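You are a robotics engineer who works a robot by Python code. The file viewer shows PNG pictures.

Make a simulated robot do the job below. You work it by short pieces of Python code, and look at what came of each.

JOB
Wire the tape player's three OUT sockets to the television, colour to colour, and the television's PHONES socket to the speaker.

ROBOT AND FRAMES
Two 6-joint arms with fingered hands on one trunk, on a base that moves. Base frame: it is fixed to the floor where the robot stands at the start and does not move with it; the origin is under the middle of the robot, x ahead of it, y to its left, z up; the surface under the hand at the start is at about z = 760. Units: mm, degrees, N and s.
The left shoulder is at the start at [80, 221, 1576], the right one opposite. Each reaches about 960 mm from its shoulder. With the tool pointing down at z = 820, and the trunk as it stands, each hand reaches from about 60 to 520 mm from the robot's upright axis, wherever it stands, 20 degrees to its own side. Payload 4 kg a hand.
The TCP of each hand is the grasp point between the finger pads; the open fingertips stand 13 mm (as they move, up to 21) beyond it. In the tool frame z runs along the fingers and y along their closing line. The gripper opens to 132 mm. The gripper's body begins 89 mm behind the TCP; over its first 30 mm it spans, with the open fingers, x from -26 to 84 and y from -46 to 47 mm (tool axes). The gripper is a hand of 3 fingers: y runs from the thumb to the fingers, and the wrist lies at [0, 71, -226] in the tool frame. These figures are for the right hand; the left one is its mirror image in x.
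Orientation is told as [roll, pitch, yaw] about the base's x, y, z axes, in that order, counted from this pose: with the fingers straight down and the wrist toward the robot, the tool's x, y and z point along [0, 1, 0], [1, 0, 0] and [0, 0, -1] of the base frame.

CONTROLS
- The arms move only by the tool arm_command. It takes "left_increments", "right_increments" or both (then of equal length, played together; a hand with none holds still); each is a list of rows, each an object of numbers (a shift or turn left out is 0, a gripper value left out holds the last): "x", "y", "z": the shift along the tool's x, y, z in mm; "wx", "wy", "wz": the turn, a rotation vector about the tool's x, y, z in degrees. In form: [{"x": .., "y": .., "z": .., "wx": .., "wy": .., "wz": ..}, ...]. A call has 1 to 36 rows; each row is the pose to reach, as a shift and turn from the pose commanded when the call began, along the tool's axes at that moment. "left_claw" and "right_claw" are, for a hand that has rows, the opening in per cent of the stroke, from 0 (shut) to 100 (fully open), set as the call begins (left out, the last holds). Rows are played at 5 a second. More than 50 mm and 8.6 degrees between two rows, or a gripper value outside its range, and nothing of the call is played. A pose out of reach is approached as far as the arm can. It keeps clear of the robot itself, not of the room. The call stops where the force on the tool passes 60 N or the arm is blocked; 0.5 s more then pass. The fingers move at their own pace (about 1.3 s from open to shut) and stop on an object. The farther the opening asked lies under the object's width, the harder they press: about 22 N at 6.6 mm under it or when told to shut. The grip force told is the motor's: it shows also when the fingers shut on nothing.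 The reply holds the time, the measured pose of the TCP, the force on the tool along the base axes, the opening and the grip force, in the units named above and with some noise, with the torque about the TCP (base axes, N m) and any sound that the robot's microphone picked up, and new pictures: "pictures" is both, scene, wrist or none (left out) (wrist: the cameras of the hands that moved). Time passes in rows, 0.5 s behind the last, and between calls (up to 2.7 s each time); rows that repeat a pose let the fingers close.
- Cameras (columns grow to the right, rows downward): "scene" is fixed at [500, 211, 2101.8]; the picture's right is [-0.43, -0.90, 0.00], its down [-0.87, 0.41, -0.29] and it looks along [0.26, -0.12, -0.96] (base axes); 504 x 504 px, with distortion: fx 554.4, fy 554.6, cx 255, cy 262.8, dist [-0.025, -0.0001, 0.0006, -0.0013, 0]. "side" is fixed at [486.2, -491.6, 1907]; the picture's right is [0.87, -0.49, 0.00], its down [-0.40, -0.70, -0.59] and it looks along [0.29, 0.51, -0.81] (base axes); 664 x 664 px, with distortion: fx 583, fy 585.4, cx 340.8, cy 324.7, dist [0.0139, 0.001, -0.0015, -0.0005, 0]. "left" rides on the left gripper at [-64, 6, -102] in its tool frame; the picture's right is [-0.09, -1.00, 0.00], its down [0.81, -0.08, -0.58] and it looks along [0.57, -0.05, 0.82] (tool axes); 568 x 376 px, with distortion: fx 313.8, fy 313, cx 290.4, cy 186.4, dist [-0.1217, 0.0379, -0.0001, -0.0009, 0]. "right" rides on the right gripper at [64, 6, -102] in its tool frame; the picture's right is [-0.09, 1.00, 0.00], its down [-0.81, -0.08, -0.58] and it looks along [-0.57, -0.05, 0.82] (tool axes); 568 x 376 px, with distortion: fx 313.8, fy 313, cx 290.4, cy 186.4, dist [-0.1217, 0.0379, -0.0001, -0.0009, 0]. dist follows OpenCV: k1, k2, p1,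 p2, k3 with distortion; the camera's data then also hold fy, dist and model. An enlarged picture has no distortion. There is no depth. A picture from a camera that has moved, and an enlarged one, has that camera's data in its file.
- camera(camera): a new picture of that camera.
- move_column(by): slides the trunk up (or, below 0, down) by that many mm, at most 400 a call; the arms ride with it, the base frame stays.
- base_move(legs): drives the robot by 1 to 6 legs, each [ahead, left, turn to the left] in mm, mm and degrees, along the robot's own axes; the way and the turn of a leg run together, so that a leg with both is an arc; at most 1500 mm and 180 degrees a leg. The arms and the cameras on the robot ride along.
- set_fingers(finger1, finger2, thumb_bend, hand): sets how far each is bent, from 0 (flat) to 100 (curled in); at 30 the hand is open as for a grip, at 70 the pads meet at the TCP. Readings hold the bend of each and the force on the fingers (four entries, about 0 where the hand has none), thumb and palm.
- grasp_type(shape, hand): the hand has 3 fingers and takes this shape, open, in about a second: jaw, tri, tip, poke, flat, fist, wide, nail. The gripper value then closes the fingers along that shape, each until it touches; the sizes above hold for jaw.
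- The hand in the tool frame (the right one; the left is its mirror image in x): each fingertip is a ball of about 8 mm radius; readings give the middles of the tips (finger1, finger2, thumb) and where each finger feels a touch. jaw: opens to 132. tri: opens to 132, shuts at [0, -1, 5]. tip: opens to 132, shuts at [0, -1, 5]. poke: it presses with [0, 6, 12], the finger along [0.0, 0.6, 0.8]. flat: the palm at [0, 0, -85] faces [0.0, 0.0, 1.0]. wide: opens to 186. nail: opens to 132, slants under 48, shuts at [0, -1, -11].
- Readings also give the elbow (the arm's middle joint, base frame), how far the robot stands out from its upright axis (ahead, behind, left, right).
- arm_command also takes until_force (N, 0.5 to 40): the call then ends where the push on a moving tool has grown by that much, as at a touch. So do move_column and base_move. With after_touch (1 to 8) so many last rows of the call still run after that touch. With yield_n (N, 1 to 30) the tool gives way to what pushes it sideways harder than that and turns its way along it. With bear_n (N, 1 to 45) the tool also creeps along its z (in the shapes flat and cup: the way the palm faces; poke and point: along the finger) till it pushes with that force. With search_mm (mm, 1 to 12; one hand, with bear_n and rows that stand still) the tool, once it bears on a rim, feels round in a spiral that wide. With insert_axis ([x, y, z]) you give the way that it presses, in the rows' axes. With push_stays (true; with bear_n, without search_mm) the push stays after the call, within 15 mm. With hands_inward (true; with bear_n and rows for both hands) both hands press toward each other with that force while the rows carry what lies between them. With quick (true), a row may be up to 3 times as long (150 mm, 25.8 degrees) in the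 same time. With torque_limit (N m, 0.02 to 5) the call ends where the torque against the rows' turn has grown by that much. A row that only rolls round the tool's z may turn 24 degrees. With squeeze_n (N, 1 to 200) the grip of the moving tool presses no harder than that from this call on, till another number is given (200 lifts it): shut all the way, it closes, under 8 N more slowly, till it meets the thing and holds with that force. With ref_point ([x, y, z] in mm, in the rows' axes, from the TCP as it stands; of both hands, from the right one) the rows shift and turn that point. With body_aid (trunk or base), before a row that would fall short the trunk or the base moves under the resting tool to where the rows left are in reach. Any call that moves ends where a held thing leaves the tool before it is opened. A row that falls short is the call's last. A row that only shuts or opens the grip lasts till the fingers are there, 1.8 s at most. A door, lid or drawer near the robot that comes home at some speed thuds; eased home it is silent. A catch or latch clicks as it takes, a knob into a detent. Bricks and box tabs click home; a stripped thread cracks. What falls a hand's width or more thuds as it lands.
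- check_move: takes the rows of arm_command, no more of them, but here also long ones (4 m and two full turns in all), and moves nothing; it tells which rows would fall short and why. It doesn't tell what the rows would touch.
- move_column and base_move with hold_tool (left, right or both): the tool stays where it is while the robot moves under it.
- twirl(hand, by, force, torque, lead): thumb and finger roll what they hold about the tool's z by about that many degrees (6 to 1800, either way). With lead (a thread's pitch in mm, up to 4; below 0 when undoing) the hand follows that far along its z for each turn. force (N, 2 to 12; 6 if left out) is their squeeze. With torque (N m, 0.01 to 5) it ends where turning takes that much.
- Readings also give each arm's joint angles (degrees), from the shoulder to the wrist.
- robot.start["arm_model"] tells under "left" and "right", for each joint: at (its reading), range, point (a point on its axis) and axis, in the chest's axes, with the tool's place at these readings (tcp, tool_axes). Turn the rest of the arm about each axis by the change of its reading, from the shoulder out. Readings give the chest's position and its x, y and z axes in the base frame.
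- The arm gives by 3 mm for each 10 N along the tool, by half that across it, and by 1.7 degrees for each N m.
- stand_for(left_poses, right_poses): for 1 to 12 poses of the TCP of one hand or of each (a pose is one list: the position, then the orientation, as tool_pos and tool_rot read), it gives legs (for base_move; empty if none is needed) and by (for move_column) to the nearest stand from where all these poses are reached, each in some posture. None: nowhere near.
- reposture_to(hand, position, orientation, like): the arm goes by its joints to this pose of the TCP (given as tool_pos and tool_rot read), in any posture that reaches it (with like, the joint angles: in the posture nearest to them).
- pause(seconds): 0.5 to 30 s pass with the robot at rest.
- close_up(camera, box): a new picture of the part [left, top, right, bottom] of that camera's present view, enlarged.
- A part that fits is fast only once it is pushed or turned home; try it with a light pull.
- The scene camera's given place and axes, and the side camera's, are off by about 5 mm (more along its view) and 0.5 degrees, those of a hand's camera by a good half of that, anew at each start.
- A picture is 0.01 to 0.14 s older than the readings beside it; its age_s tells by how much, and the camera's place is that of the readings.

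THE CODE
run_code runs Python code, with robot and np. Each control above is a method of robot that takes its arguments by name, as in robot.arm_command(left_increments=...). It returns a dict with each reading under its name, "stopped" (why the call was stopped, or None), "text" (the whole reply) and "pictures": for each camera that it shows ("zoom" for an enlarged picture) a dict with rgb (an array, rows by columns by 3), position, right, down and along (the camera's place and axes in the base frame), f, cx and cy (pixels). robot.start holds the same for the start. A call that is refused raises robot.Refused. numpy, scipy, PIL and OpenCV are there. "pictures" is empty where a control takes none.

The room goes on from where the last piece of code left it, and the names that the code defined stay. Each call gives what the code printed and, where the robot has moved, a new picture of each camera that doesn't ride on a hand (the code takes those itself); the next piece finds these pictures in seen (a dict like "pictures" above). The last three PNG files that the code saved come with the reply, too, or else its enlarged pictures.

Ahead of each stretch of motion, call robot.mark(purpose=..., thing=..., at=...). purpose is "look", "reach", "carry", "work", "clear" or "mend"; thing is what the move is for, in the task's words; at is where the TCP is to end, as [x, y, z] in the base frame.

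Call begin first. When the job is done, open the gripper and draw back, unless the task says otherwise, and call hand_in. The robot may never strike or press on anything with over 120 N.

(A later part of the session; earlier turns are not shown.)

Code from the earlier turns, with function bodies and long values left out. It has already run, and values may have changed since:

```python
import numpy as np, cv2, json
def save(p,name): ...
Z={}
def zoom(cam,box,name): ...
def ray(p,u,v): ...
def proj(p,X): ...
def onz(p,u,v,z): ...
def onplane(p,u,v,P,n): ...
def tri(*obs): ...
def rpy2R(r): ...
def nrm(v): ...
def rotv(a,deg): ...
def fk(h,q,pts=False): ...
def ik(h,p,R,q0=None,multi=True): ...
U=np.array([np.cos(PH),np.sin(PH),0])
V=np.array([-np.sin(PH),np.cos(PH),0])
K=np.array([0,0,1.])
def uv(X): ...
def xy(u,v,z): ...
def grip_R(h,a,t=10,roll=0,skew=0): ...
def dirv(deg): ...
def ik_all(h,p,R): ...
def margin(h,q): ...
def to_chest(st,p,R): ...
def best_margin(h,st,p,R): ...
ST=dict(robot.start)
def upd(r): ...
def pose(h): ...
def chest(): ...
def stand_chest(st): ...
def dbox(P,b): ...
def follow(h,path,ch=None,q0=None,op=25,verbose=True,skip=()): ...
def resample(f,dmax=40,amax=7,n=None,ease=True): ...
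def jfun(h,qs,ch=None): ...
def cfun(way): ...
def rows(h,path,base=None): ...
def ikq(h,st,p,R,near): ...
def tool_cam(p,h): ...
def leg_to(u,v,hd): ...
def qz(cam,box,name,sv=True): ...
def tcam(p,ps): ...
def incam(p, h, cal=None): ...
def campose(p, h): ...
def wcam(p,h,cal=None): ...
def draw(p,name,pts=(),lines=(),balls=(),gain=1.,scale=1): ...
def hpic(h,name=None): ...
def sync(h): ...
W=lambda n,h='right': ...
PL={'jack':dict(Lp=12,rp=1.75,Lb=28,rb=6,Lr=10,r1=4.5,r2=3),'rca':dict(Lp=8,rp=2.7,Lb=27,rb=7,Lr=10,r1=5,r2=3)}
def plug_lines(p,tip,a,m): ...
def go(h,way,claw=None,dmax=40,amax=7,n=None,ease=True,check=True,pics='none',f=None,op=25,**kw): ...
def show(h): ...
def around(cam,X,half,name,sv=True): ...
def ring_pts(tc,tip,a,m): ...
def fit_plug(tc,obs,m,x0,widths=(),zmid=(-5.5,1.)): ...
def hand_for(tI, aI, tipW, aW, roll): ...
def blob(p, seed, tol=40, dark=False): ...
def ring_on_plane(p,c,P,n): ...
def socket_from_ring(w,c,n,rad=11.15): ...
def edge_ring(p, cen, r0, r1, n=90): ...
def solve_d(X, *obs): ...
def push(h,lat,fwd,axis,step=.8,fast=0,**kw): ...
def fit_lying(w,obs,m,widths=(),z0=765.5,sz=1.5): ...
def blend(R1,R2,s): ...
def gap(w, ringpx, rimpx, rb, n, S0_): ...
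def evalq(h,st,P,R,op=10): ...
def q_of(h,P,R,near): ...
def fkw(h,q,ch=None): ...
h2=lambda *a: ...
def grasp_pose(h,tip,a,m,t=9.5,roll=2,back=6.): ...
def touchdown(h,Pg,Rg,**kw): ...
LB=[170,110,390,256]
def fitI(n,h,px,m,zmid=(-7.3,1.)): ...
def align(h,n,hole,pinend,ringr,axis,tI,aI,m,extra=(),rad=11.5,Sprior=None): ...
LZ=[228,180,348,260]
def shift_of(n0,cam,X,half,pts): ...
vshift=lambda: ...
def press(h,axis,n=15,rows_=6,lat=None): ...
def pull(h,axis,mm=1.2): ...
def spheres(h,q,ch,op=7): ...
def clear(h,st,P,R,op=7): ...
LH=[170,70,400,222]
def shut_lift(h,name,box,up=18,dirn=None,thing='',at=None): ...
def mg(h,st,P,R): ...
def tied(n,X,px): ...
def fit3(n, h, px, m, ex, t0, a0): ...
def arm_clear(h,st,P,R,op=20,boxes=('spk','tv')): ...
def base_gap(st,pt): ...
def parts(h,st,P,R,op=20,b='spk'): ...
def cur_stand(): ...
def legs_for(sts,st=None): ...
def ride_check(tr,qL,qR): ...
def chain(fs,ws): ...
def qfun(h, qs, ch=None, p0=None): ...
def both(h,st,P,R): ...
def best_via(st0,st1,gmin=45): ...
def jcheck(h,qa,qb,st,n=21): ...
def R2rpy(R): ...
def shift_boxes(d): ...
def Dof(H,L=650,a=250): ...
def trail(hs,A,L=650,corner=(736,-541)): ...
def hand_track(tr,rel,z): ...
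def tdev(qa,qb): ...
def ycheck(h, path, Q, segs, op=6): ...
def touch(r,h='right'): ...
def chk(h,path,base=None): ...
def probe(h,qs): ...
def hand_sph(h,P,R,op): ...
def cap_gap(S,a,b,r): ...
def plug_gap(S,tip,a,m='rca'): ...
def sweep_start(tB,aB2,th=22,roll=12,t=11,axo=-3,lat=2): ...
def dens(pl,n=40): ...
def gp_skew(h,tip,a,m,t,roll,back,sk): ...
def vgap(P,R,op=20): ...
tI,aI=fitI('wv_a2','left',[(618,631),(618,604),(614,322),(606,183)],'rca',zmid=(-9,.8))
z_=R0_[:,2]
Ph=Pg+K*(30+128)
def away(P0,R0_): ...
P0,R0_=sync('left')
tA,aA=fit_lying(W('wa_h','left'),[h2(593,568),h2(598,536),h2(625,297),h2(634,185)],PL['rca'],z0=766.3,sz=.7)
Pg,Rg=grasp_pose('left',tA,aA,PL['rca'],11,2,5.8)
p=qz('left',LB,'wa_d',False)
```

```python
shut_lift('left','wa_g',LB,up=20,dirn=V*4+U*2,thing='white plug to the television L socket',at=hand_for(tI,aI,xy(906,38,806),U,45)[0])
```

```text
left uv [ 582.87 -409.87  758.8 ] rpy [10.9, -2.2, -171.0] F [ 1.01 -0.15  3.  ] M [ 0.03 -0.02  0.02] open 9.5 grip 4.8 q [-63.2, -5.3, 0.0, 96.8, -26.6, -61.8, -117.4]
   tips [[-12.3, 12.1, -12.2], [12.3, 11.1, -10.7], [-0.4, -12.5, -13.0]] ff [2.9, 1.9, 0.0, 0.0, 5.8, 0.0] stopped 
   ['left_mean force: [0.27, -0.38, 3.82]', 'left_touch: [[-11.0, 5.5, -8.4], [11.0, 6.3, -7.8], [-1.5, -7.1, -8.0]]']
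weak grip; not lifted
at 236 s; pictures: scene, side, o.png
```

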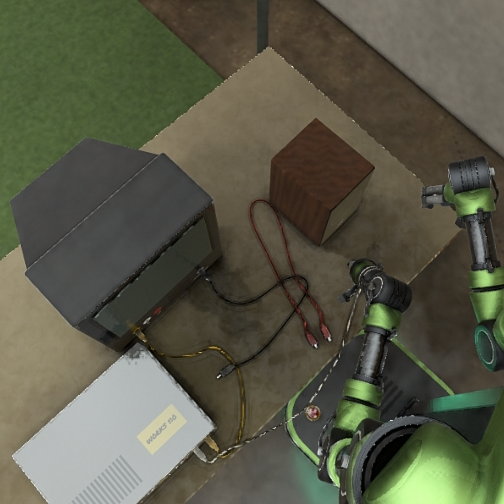

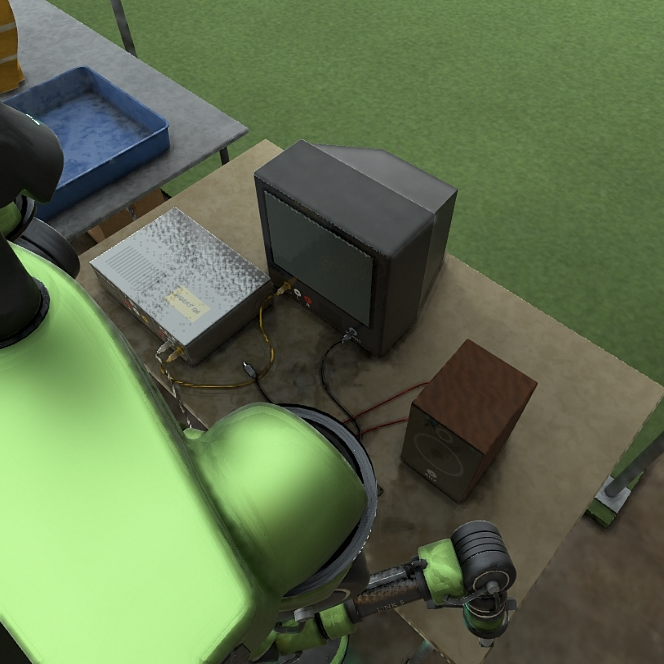

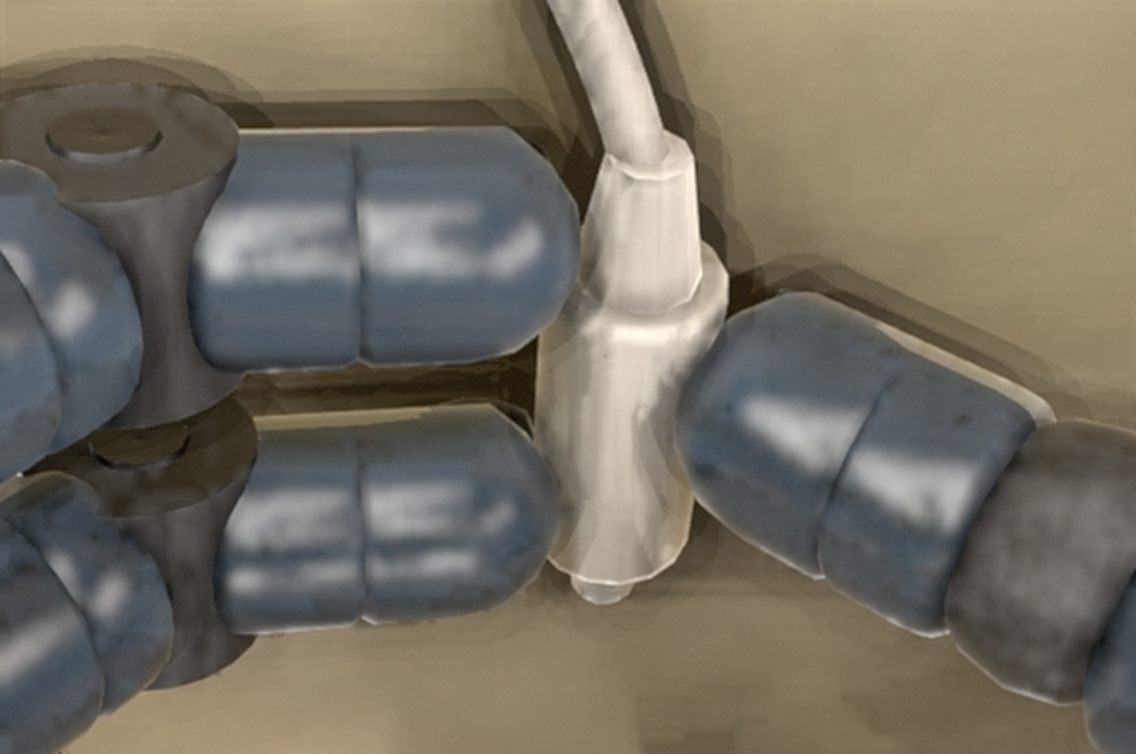

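```python
robot.mark(purpose='mend',thing='grip on the white plug',at=[float(x) for x in Pg])
P0,R0_=sync('left');Pg2,Rg2=grasp_pose('left',tA,aA,PL['rca'],9.5,2.5,6.3)
c_=P0+R0_@np.array([0,0,-11.]);Pn=c_+R0_@np.array([-.6,-.6,0])-Rg2@np.array([0,0,-11.])+K*1.2
r=upd(robot.arm_command(left_increments=rows('left',[(P0+K*1.2,R0_),(Pn,Rg2),(Pn,Rg2)],(P0,R0_)),left_claw=15));show('left')
r=upd(robot.arm_command(left_increments=[{}]*3,bear_n=5));show('left');touch(r,'left')
p=qz('left',LB,'wa_d2',False);draw(incam(p,'left'),'o.png',gain=1.1,scale=2)
```

```text
left uv [ 581.95 -408.58  759.  ] rpy [10.2, -2.4, -170.5] F [0.03 0.95 1.3 ] M [ 0.02 -0.03 -0.03] open 20.2 grip 0.0 q [-63.4, -5.0, 0.0, 96.7, -27.0, -62.8, -117.2]
   tips [[-12.6, 17.1, -10.6], [11.6, 16.9, -10.7], [0.1, -18.1, -13.3]] ff [0.1, 0.0, 0.1, 0.1, 1.1, 0.1] stopped 
left uv [ 582.06 -409.15  759.  ] rpy [10.3, -2.2, -170.5] F [ 1.49 -0.01  5.1 ] M [ 0.02 -0.06 -0.02] open 19.9 grip 0.0 q [-63.5, -5.0, 0.0, 96.6, -27.2, -62.7, -117.0]
   tips [[-12.6, 17.1, -10.6], [11.6, 16.9, -10.7], [0.1, -18.1, -13.3]] ff [0.3, 0.1, 0.0, 0.0, 4.3, 0.0] stopped 
   ['left_mean force: [0.33, 0.6, 2.98]', 'left_touch: [[-16.3, 12.3, -3.3], -, [-5.0, -15.2, -3.2]]']
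at 238 s; pictures: scene, side, o.png
```

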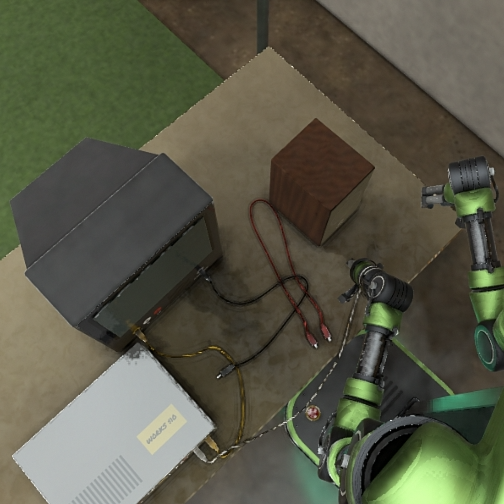

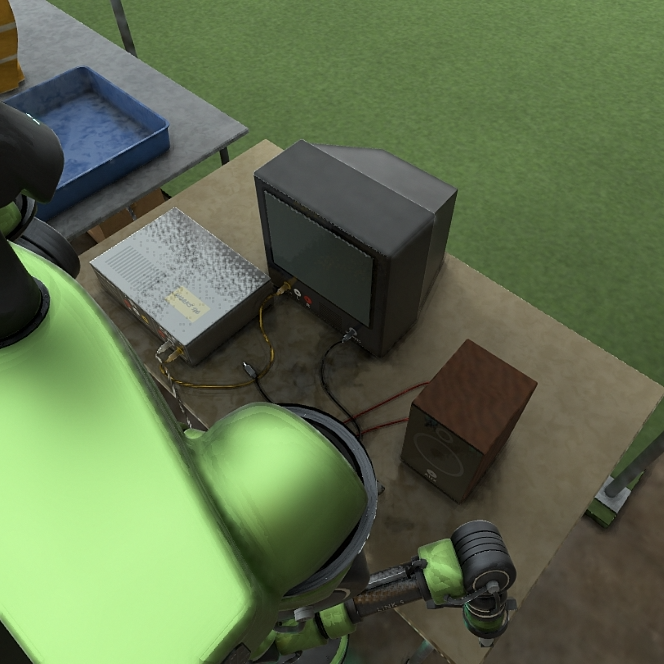

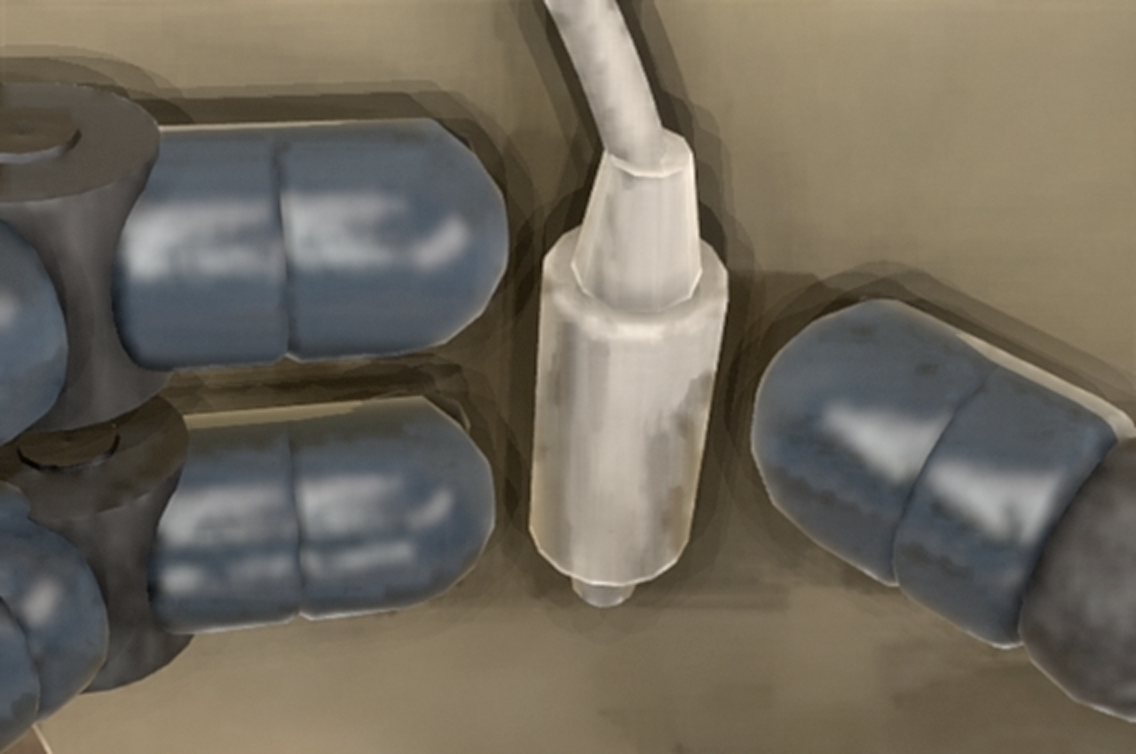

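```python
shut_lift('left','wa_g',LB,up=20,dirn=V*4+U*2,thing='white plug to the television L socket',at=hand_for(tI,aI,xy(906,38,806),U,45)[0])
```

```text
left uv [ 583.13 -409.43  757.9 ] rpy [10.0, -2.6, -170.5] F [-0.53  0.3   3.  ] M [0.02 0.02 0.  ] open 8.4 grip 16.2 q [-63.5, -4.7, 0.0, 96.4, -27.0, -63.2, -117.2]
   tips [[-11.6, 12.3, -12.0], [11.1, 12.2, -10.8], [-0.2, -10.2, -14.2]] ff [9.4, 7.4, 0.0, 0.1, 14.4, 0.0] stopped 
   ['left_mean force: [0.63, 0.4, 3.62]', 'left_touch: [[-10.0, 7.2, -9.2], [10.1, 4.2, -6.5], [-0.2, -4.9, -11.4]]']
left uv [ 584.75 -403.53  776.9 ] rpy [10.1, -2.6, -170.5] F [-0.5   0.08 -0.5 ] M [-0.02  0.02  0.04] open 6.7 grip 15.6 q [-62.8, -5.4, 0.0, 100.3, -25.9, -65.7, -119.4]
   tips [[-11.7, 11.6, -10.4], [11.7, 10.4, -10.9], [0.1, -11.3, -13.6]] ff [6.9, 6.4, 0.1, 0.0, 11.6, 0.0] stopped 
   ['left_touch: [[-10.0, 7.0, -9.4], [8.3, 5.0, -6.7], [-0.1, -4.8, -10.2]]']
at 240 s; pictures: scene, side, o.png
```

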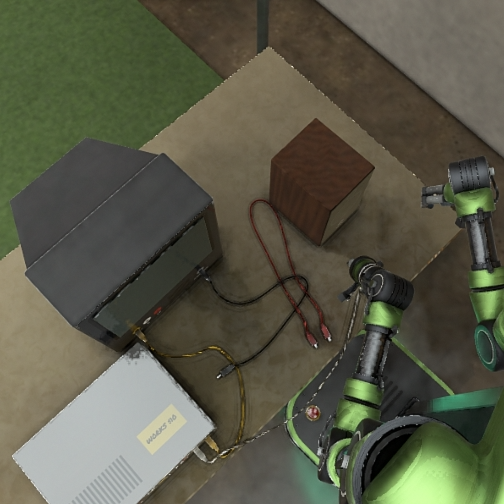

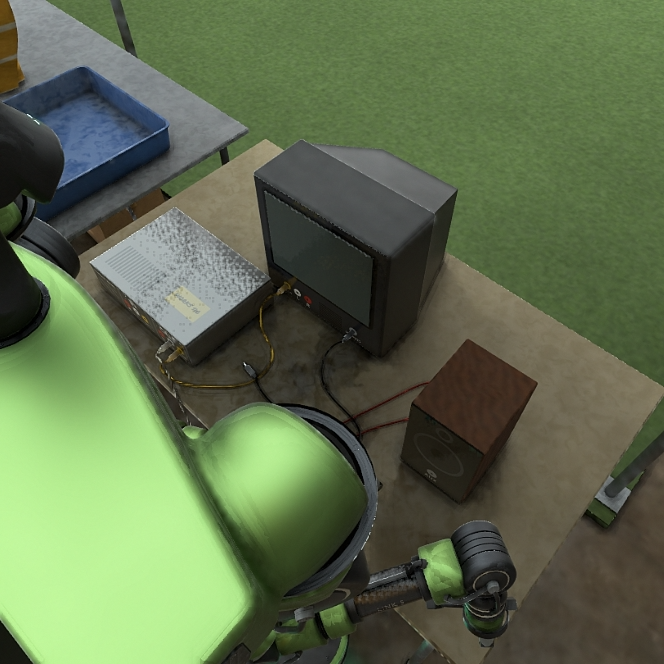

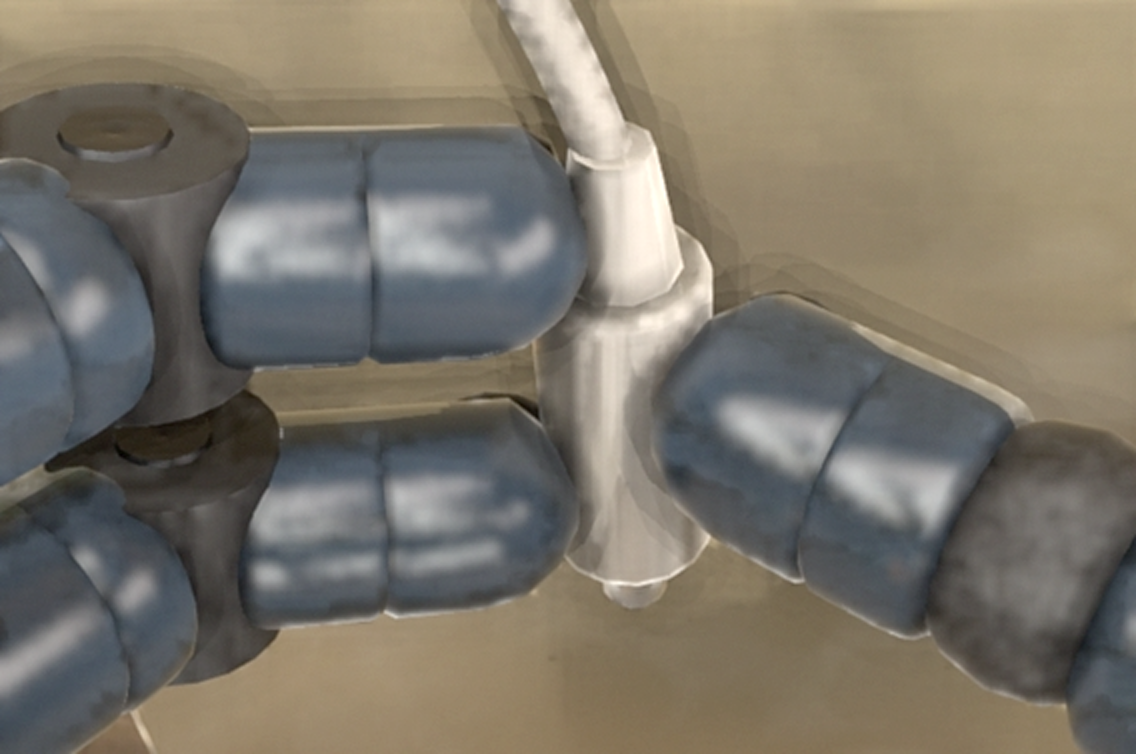

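```python
tI,aI=fitI('wa_g','left',[(635,609),(632,583),(622,306),(608,169)],'rca',zmid=(-8,.8))
SW=xy(896.2,36.5,805.9);SY=SW+V*34;SR=SW-V*34;ax=dirv(0)
shift_boxes(np.array([0.3,-2.5,0]))
for roll in(30,38,46):
    P,R=hand_for(tI,aI,SW+ax*11,ax,roll);print(roll,clear('left',cur_stand(),P,R),[round(float(plug_gap(hand_sph('left',P,R,op),SY+ax*9.3,ax)),1) for op in(7,20)])
P0,R0_=sync('left');P2,R2=hand_for(tI,aI,SW-ax*12-V*1,ax,38)
way=[(xy(635,-365,860),blend(R0_,R2,.17)),(xy(725,-255,880),blend(R0_,R2,.5)),(xy(805,-85,858),blend(R0_,R2,.85)),(P2-ax*14-V*16+K*9,R2),(P2,R2)]
path=resample(cfun([(P0,R0_)]+way),34,6.5);Q=follow('left',path,op=7);print(chk('left',path),[uv(p[0]).round().tolist() for p in path])
```

```text
tip [26.76 -3.28 -4.49] nose-down 8.3 yaw -7.6 mid [ 0.    0.33 -8.42] res [-0.   0.7  0.5 -0.9 -1.6 -0.5  1.1  0.6 -0.5]
   front finger 6.9 behind the face; rear finger 3.8 beyond the rim
30 [-10  17  64 -71 -85 -79] m29 {'tv': 'palm 0', 'vcr': 'finger 20', 'table': 'finger 28'} [12.0, 8.9]
38 [-12  19  57 -79 -88 -75] m27 {'tv': 'palm 0', 'vcr': 'finger 28', 'phones': 'wrist 58', 'table': 'finger 24'} [14.1, 11.5]
46 [-14  23  47 -86 -91 -69] m23 {'tv': 'palm 0', 'vcr': 'finger 35', 'phones': 'wrist 35', 'table': 'finger 20'} [15.8, 14.1]
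  left 20 rows; joint margin 19 at row 13 min|q6| 69 end [-13.  15.  64. -79. -89. -77.] {'tv:tip': (20, 19), 'tv:finger': (23, 19), 'vcr:tip': (29, 19), 'vcr:finger': (24, 19), 'spk:finger': (57, 3), 'table:tip': (26, 19), 'table:finger': (24, 19), 'phones:tip': (52, 14), 'phones:finger': (46, 15)}
every row is in reach [[592.0, -400.0, 794.0], [605.0, -391.0, 824.0], [622.0, -377.0, 849.0], [640.0, -360.0, 862.0], [657.0, -343.0, 868.0], [676.0, -323.0, 873.0], [695.0, -300.0, 877.0], [712.0, -276.0, 879.0], [728.0, -250.0, 880.0], [743.0, -221.0, 879.0], [758.0, -191.0, 876.0], [773.0, -162.0, 872.0], [786.0, -131.0, 867.0], [799.0, -101.0, 861.0], [810.0, -71.0, 854.0], [821.0, -42.0, 843.0], [831.0, -13.0, 829.0], [841.0, 15.0, 814.0], [850.0, 34.0, 804.0], [858.0, 41.0, 800.0]]
at 240 s; pictures: scene, side
```

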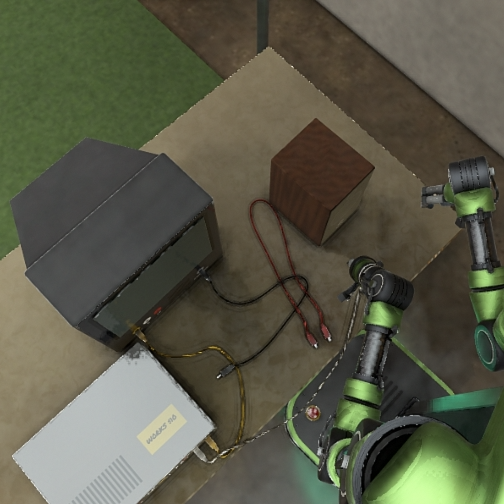

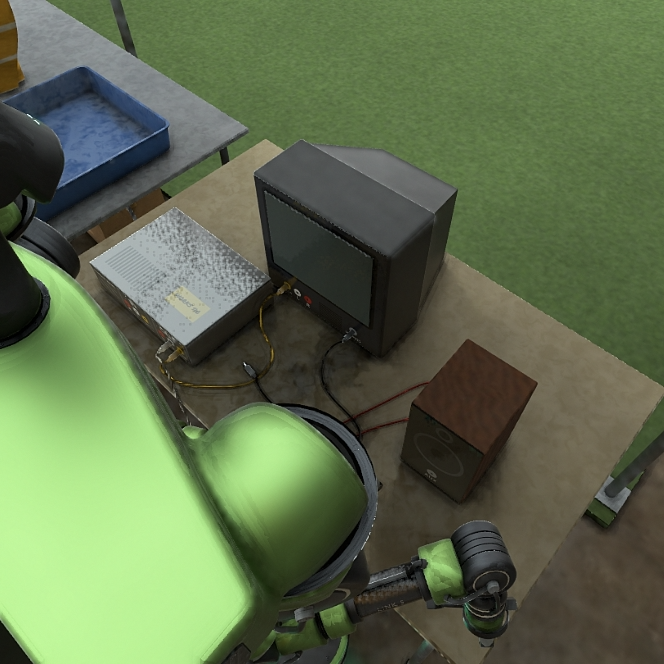

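```python
def tilt(aI,deg): return nrm(aI+np.array([0,0,np.radians(deg)]))
P2,R2=hand_for(tI,tilt(aI,1.2),SW-ax*11-V*1,ax,40)
way=[(xy(635,-365,860),blend(R0_,R2,.17)),(xy(725,-255,880),blend(R0_,R2,.5)),(xy(805,-85,858),blend(R0_,R2,.85)),(P2-ax*14-V*16+K*9,R2),(P2,R2)]
r=go('left',way,dmax=34,amax=6.5,check=False)
p=qz('left',LB,'wt_a',False);draw(incam(p,'left'),'o.png',gain=1.3,scale=2)
hpic('left','wt_f')
around('scene',SW-ax*28,20,'c_g');around('side',SW-ax*28,22,'s_g')
```

```text
left uv [858.74  41.39 799.9 ] rpy [2.7, 40.8, -80.2] F [-0.53 -0.87  0.6 ] M [ 0.02 -0.03  0.  ] open 6.6 grip 15.3 q [-14.0, 13.7, 0.0, 64.2, -80.7, -89.5, -75.7]
   tips [[-11.7, 11.6, -10.4], [11.7, 10.4, -10.9], [0.0, -12.2, -12.6]] ff [7.1, 7.2, 0.1, 0.0, 12.5, 0.0] stopped 
   ['left_touch: [[-8.2, 6.0, -6.3], [7.7, 5.2, -4.7], [0.3, -5.9, -9.3]]']
at 245 s; pictures: scene, side, o.png, c_g.png, s_g.png
```

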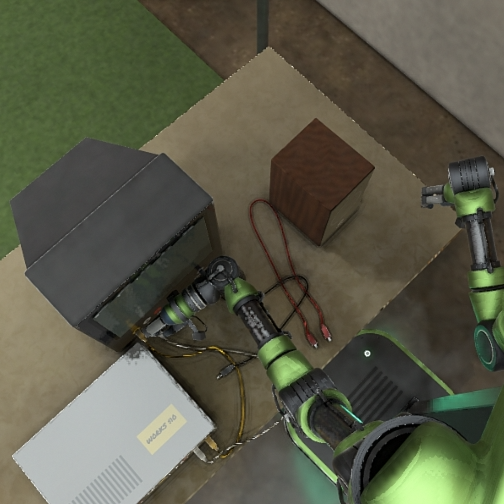

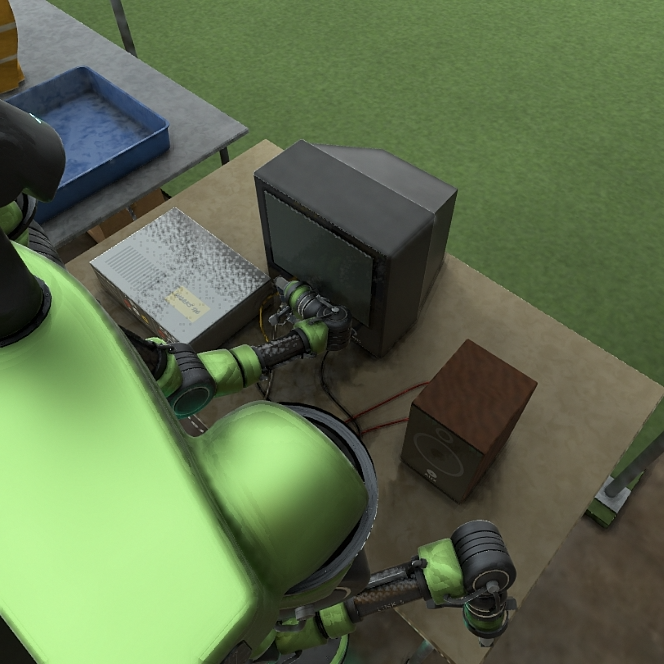

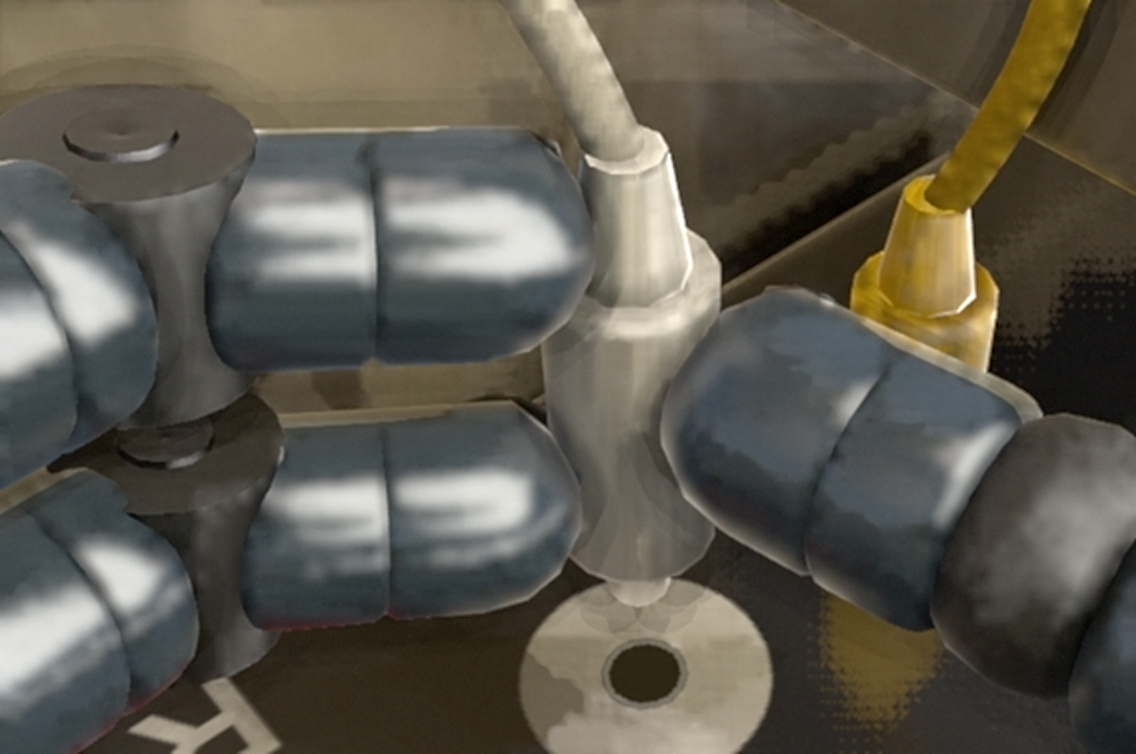

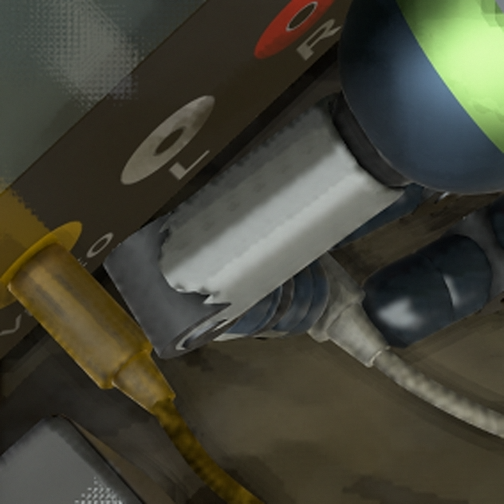

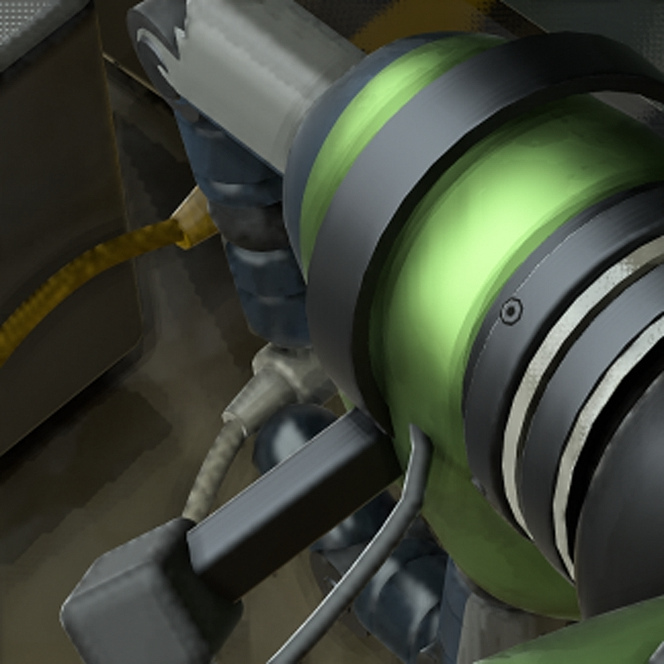

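```python
tI,aI=fitI('wt_a','left',[(640,607),(638,582),(632,308),(623,174)],'rca',zmid=(-8,.8))
Yr,e1=tri(('c_g',160,406),('s_g',180,236));Wr,e2=tri(('c_g',377,358),('s_g',231,421));print(uv(Yr),e1,uv(Wr),e2,'rear must move',uv(Yr-V*34-Wr))
P,R=sync('left');print('plug axis',uv(R@aI),'rear by hand',uv(P+R@(tI-aI*46.9)),'tip',uv(P+R@tI))
w=W('wt_a','left');Sw=onplane(w,*h2(644,673),xy(896.7,0,0),U);print('hole',uv(Sw),'yellow rear',uv(onplane(w,*h2(934,192),xy(896.7-36.6-.5,0,0),U)))
p=qz('left',LZ,'wt_g',False);draw(p,'o.png',gain=1.3,scale=2)
```

```text
tip [26.88 -3.74 -4.  ] nose-down 9.0 yaw -7.0 mid [ 0.   -0.42 -8.27] res [-0.   0.6  0.4 -0.8 -1.1 -0.1  0.7  0.2 -0.3]
   front finger 7.0 behind the face; rear finger 4.0 beyond the rim
[860.98  66.72 810.39] [3.2, 3.2] [837.92  32.46 813.54] [2.9, 2.9] rear must move [23.06  0.26 -3.15]
plug axis [ 1.   -0.01 -0.01] rear by hand [838.11  38.15 805.63] tip [885.01  37.55 805.36]
hole [896.7   37.85 805.01] yellow rear [859.6   71.85 805.14]
at 245 s; pictures: o.png
```

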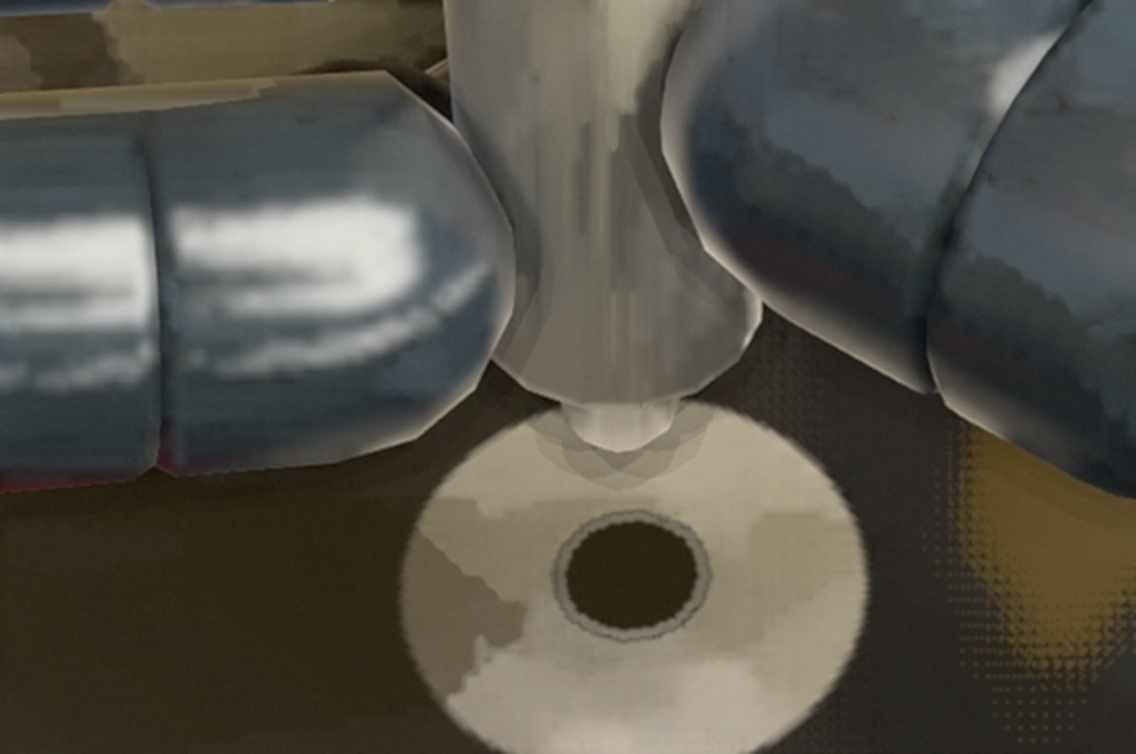

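```python
d0,Sw=align('left','wt_g',(633,575),(620,451),None,ax,tI,aI,'rca',Sprior=xy(898.2,0,0))
P,R=sync('left');lat=d0-ax*(d0@ax);print(uv(lat))
lat=(lat+xy(0,.9,-1.5))/2
robot.mark(purpose='work',thing='press the white plug into the television L socket',at=[float(x) for x in P+ax*23])
r=push('left',lat,15.8+9,ax,step=.7,fast=11.5,until_force=5)
p=qz('left',LZ,'wt_h',False);draw(p,'o.png',gain=1.3,scale=2)
P,R=sync('left');print('tip',uv(P+R@tI))
```

```text
socket [898.2   38.63 804.29] fit 0.00 n=0 d by plug fit [15.81  0.96 -0.97] plug axis [ 1.   -0.01 -0.01]
depth corr [0. 0.] res [0. 0.] socket [898.2   38.63 804.29] d [15.81  0.96 -0.97]
[-0.    0.96 -0.97]
left uv [873.86  41.1  799.  ] rpy [2.8, 40.8, -80.2] F [ 0.75  0.9  -0.7 ] M [-0.01 -0.03  0.04] open 6.5 grip 21.8 q [-13.6, 16.7, 0.0, 59.7, -80.8, -88.8, -74.2]
   tips [[-11.7, 11.6, -10.4], [11.7, 10.4, -10.9], [-0.4, -11.0, -15.0]] ff [10.5, 8.1, 0.0, 0.1, 17.9, 0.1] stopped stopped in row 17 (left hand): the force on the tool changed by as much as was asked; the commanded pose now lies on the row's line, as far along as t
   ['left_touch: [[-9.4, 5.9, -7.1], [6.9, 5.3, -5.4], [0.7, -6.0, -10.6]]']
moved [16.12  0.24 -1.03]
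tip [901.11  37.78 804.38]
at 248 s; pictures: scene, side, o.png
```

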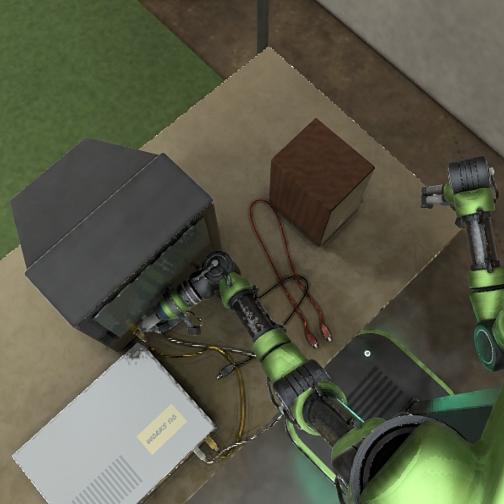

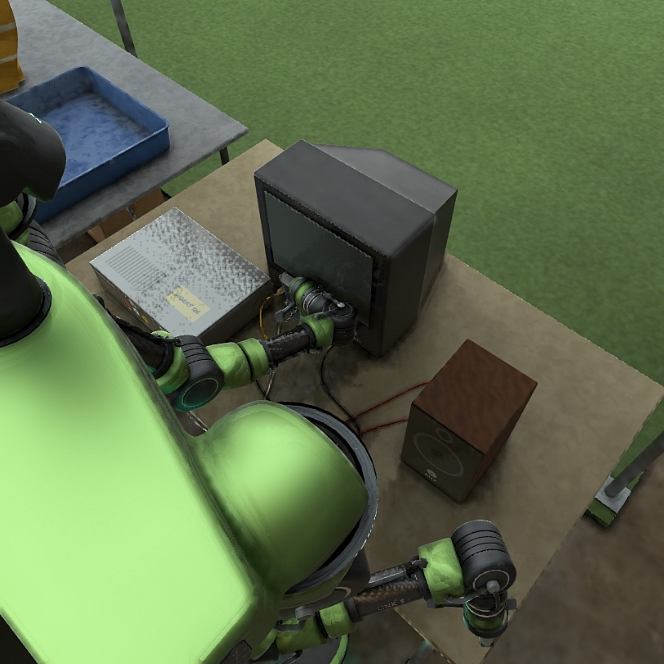

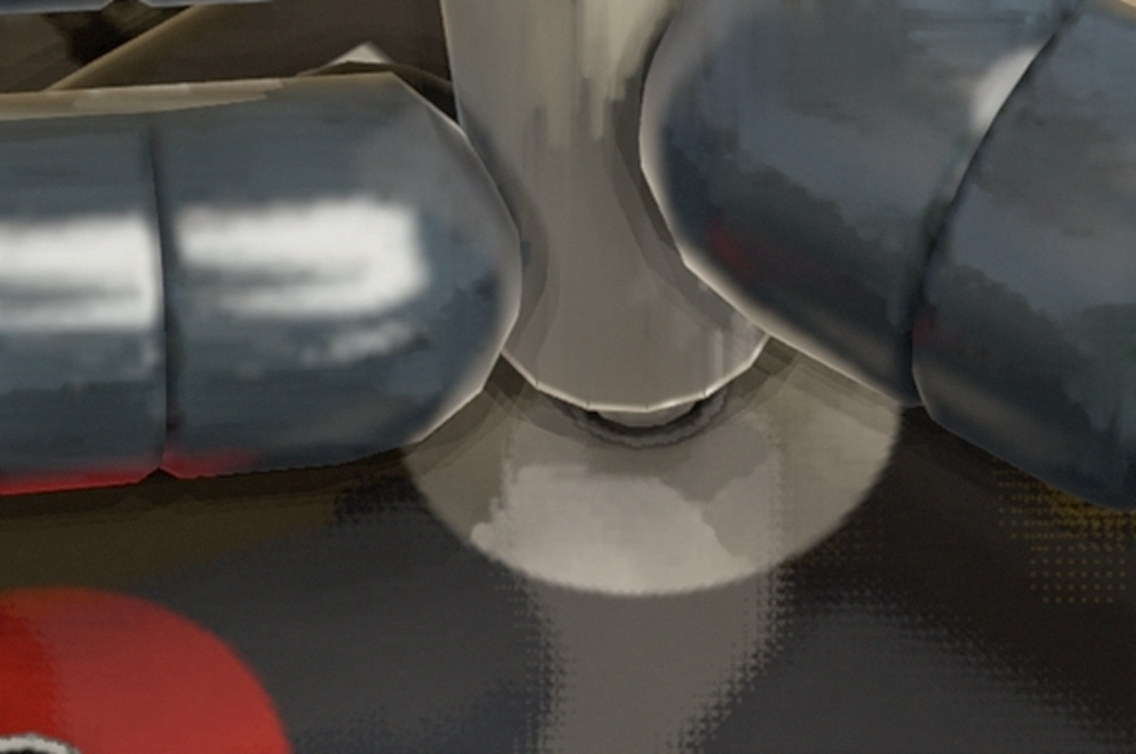

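```python
r=press('left',ax,16,12)
p=qz('left',LZ,'wt_i',False);draw(p,'o.png',gain=1.2,scale=2)
P,R=sync('left');print('tip',uv(P+R@tI))
```

```text
left uv [880.55  41.65 797.2 ] rpy [2.5, 40.8, -80.2] F [-15.69   0.18   3.2 ] M [-0.02 -0.11 -0.08] open 6.9 grip 22.1 q [-13.3, 18.7, 0.0, 56.5, -80.9, -88.5, -73.4]
   tips [[-11.7, 11.6, -10.4], [11.7, 10.4, -10.9], [-0.4, -11.0, -15.0]] ff [13.5, 8.8, 0.0, 0.0, 20.9, 0.0] stopped 
   ['left_mean force: [-10.8, -3.28, 2.02]', 'left_touch: [[-9.0, 6.2, -8.0], [6.8, 4.8, -4.8], [-0.1, -6.0, -11.9]]', 'heard: snap']
tip [907.85  37.32 804.67]
at 251 s; pictures: scene, side, o.png
```

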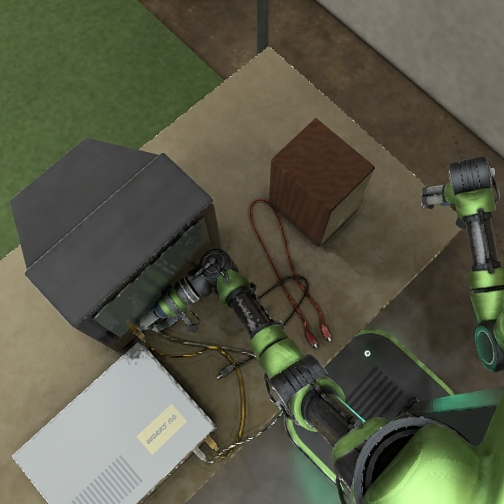

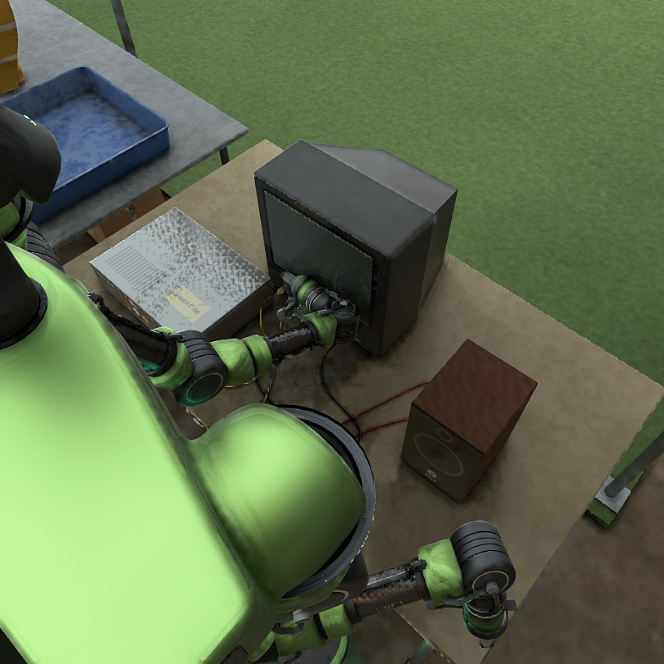

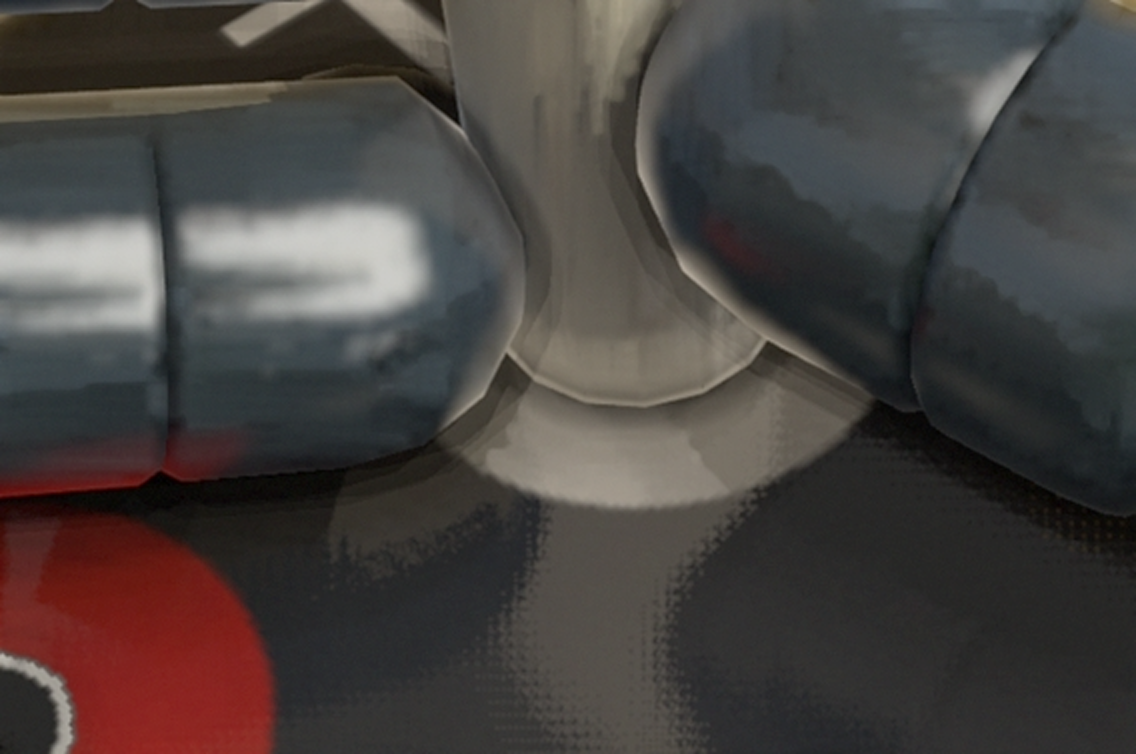

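```python
r=pull('left',ax,8.3)
P,R=sync('left');print('tip',uv(P+R@tI))
p=qz('left',LZ,'wt_j',False);draw(p,'o.png',gain=1.2,scale=2)
around('scene',xy(590,-230,766),24,'c_red2')
```

```text
left uv [881.44  39.72 798.1 ] rpy [2.8, 40.8, -80.2] F [1.56 0.5  1.  ] M [-0.01 -0.06  0.02] open 6.5 grip 22.1 q [-13.4, 17.8, 0.0, 58.2, -80.9, -88.6, -73.8]
   tips [[-11.7, 11.6, -10.4], [11.7, 10.4, -10.9], [0.0, -10.9, -12.8]] ff [10.2, 8.8, 0.0, 0.0, 20.2, 0.0] stopped 
   ['left_mean force: [-0.76, 1.69, 1.28]', 'left_touch: [[-8.9, 6.1, -6.6], [6.9, 3.1, -4.9], [-0.1, -6.1, -9.8]]']
mean uv [-0.14  1.85  1.28]
tip [906.45  37.53 805.7 ]
at 252 s; pictures: scene, side, o.png, c_red2.png
```

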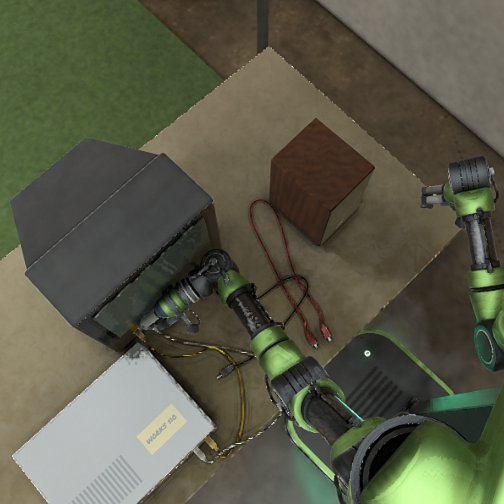

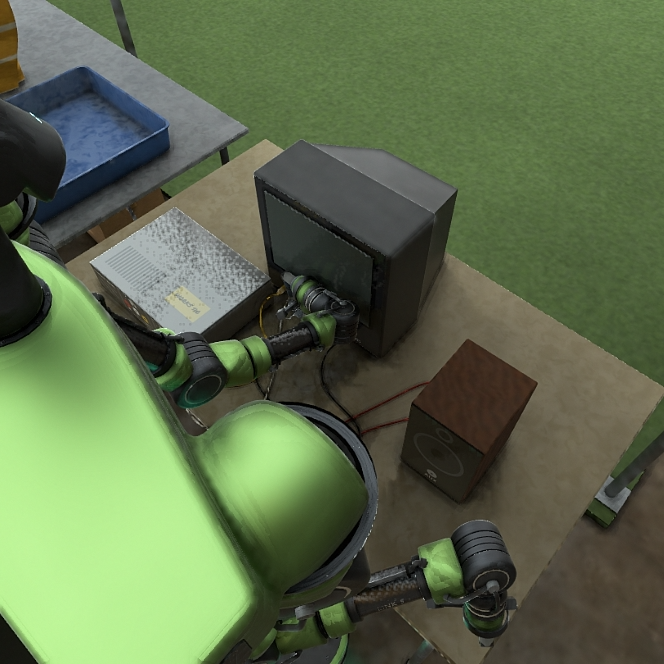

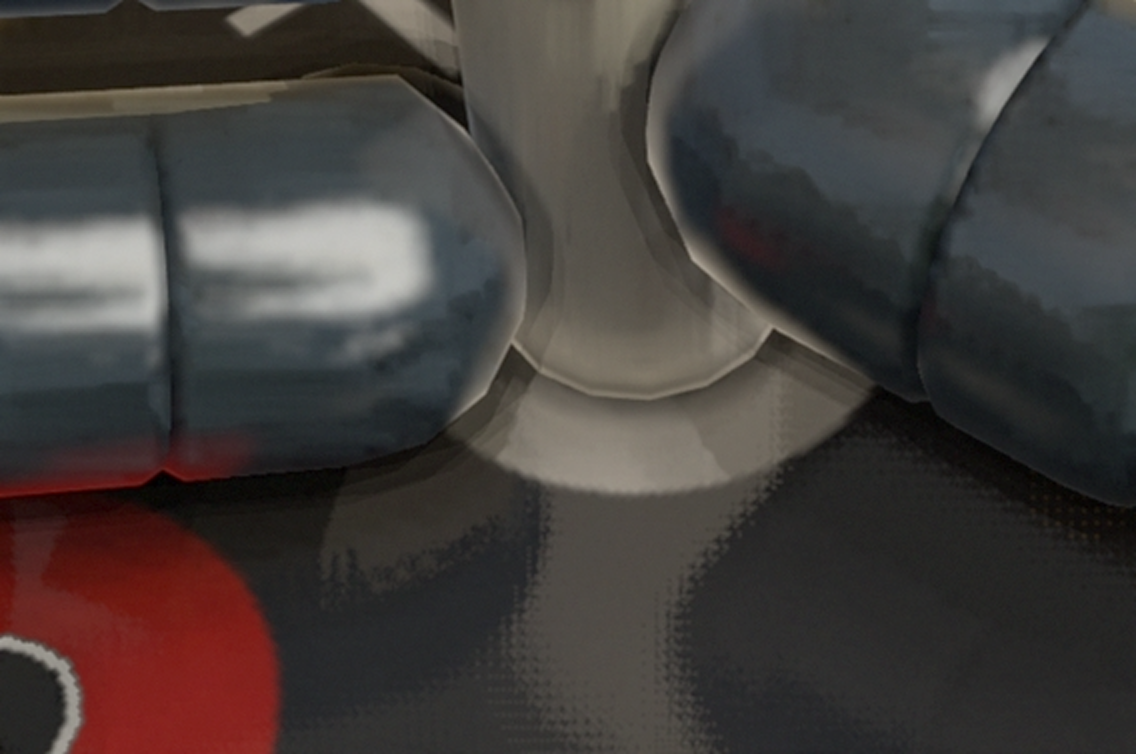

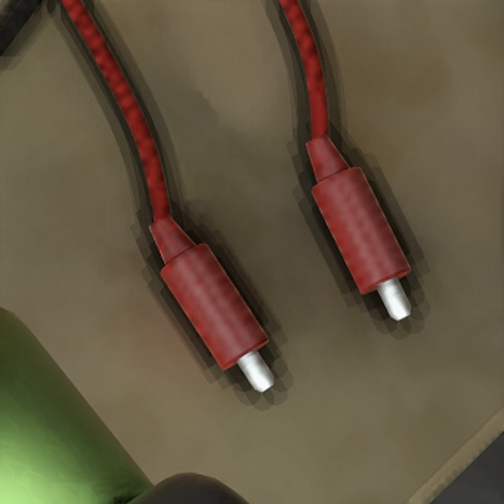

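```python
cr=Z['c_red2'];OFFs=xy(-0.5,1.5,-5)
RA=(onz(cr,265,390,771.3)+OFFs,nrm(onz(cr,265,390,771.3)-onz(cr,161,224,771.3)));RB=(onz(cr,402,319,771.3)+OFFs,nrm(onz(cr,402,319,771.3)-onz(cr,318,140,771.3)))
for t_,a_ in(RA,RB): print(uv(t_),np.degrees(np.arctan2(a_[1],a_[0]))-20)
Pg,Rg=grasp_pose('left',*RA,PL['rca'],10,2.5,6.2)
def to_red(P0,R0_,Pg,Rg):
    z_=R0_[:,2];qn=np.array(ST['left_joint angles']);q0=q_of('left',P0,R0_,qn)
    P1=P0-z_*14;P2=P0-z_*46-ax*22;q2=q_of('left',P2,R0_,q0)
    qe=ik_all('left',*to_chest(cur_stand(),Pg+K*28,Rg))[0];qh=q_of('left',Pg+K*55+U*10,Rg,qe)
    qm=(q2+qh)/2;qm[1]=-12;qm[3]=102;qm[5]=-98
    f1=cfun([(P0,R0_),(P1,R0_),(P2,R0_)]);f2=qfun('left',[q2,qm,qh,qe],p0=(P2,R0_));return chain([f1,f2],[1,8])
P0,R0_=sync('left');f=to_red(P0,R0_,Pg,Rg);path=resample(f,45,8.2);Q=follow('left',path,op=20);print(len(path),chk('left',path[:36]));print([uv(p[0]).round().tolist() for p in path]);print(uv(Pg))
```

```text
[ 565.45 -206.3   766.3 ] -194.5701087133249
[ 554.12 -240.35  766.3 ] 157.90433332667922
  left 29 rows; joint margin 14 at row 26 min|q6| 91 end [-23. -13. 108.  39. -97. 106.] {'tv:tip': (6, 0), 'tv:finger': (9, 0), 'vcr:tip': (41, 0), 'vcr:finger': (39, 0), 'table:tip': (-5, 8), 'table:finger': (-4, 13), 'phones:finger': (46, 4)}
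29 every row is in reach
[[874.0, 28.0, 817.0], [848.0, 11.0, 828.0], [837.0, 4.0, 811.0], [827.0, -4.0, 797.0], [816.0, -12.0, 785.0], [805.0, -19.0, 776.0], [795.0, -26.0, 769.0], [785.0, -33.0, 764.0], [775.0, -39.0, 761.0], [767.0, -45.0, 759.0], [759.0, -50.0, 760.0], [753.0, -55.0, 761.0], [747.0, -61.0, 763.0], [744.0, -67.0, 766.0], [742.0, -73.0, 769.0], [740.0, -80.0, 773.0], [736.0, -87.0, 775.0], [730.0, -94.0, 777.0], [723.0, -102.0, 778.0], [714.0, -111.0, 779.0], [704.0, -121.0, 780.0], [692.0, -132.0, 781.0], [678.0, -144.0, 784.0], [663.0, -157.0, 787.0], [647.0, -172.0, 792.0], [629.0, -187.0, 799.0], [610.0, -204.0, 809.0], [597.0, -212.0, 802.0], [593.0, -211.0, 786.0]]
[ 591.27 -211.92  759.  ]
at 252 s; pictures: scene, side
```

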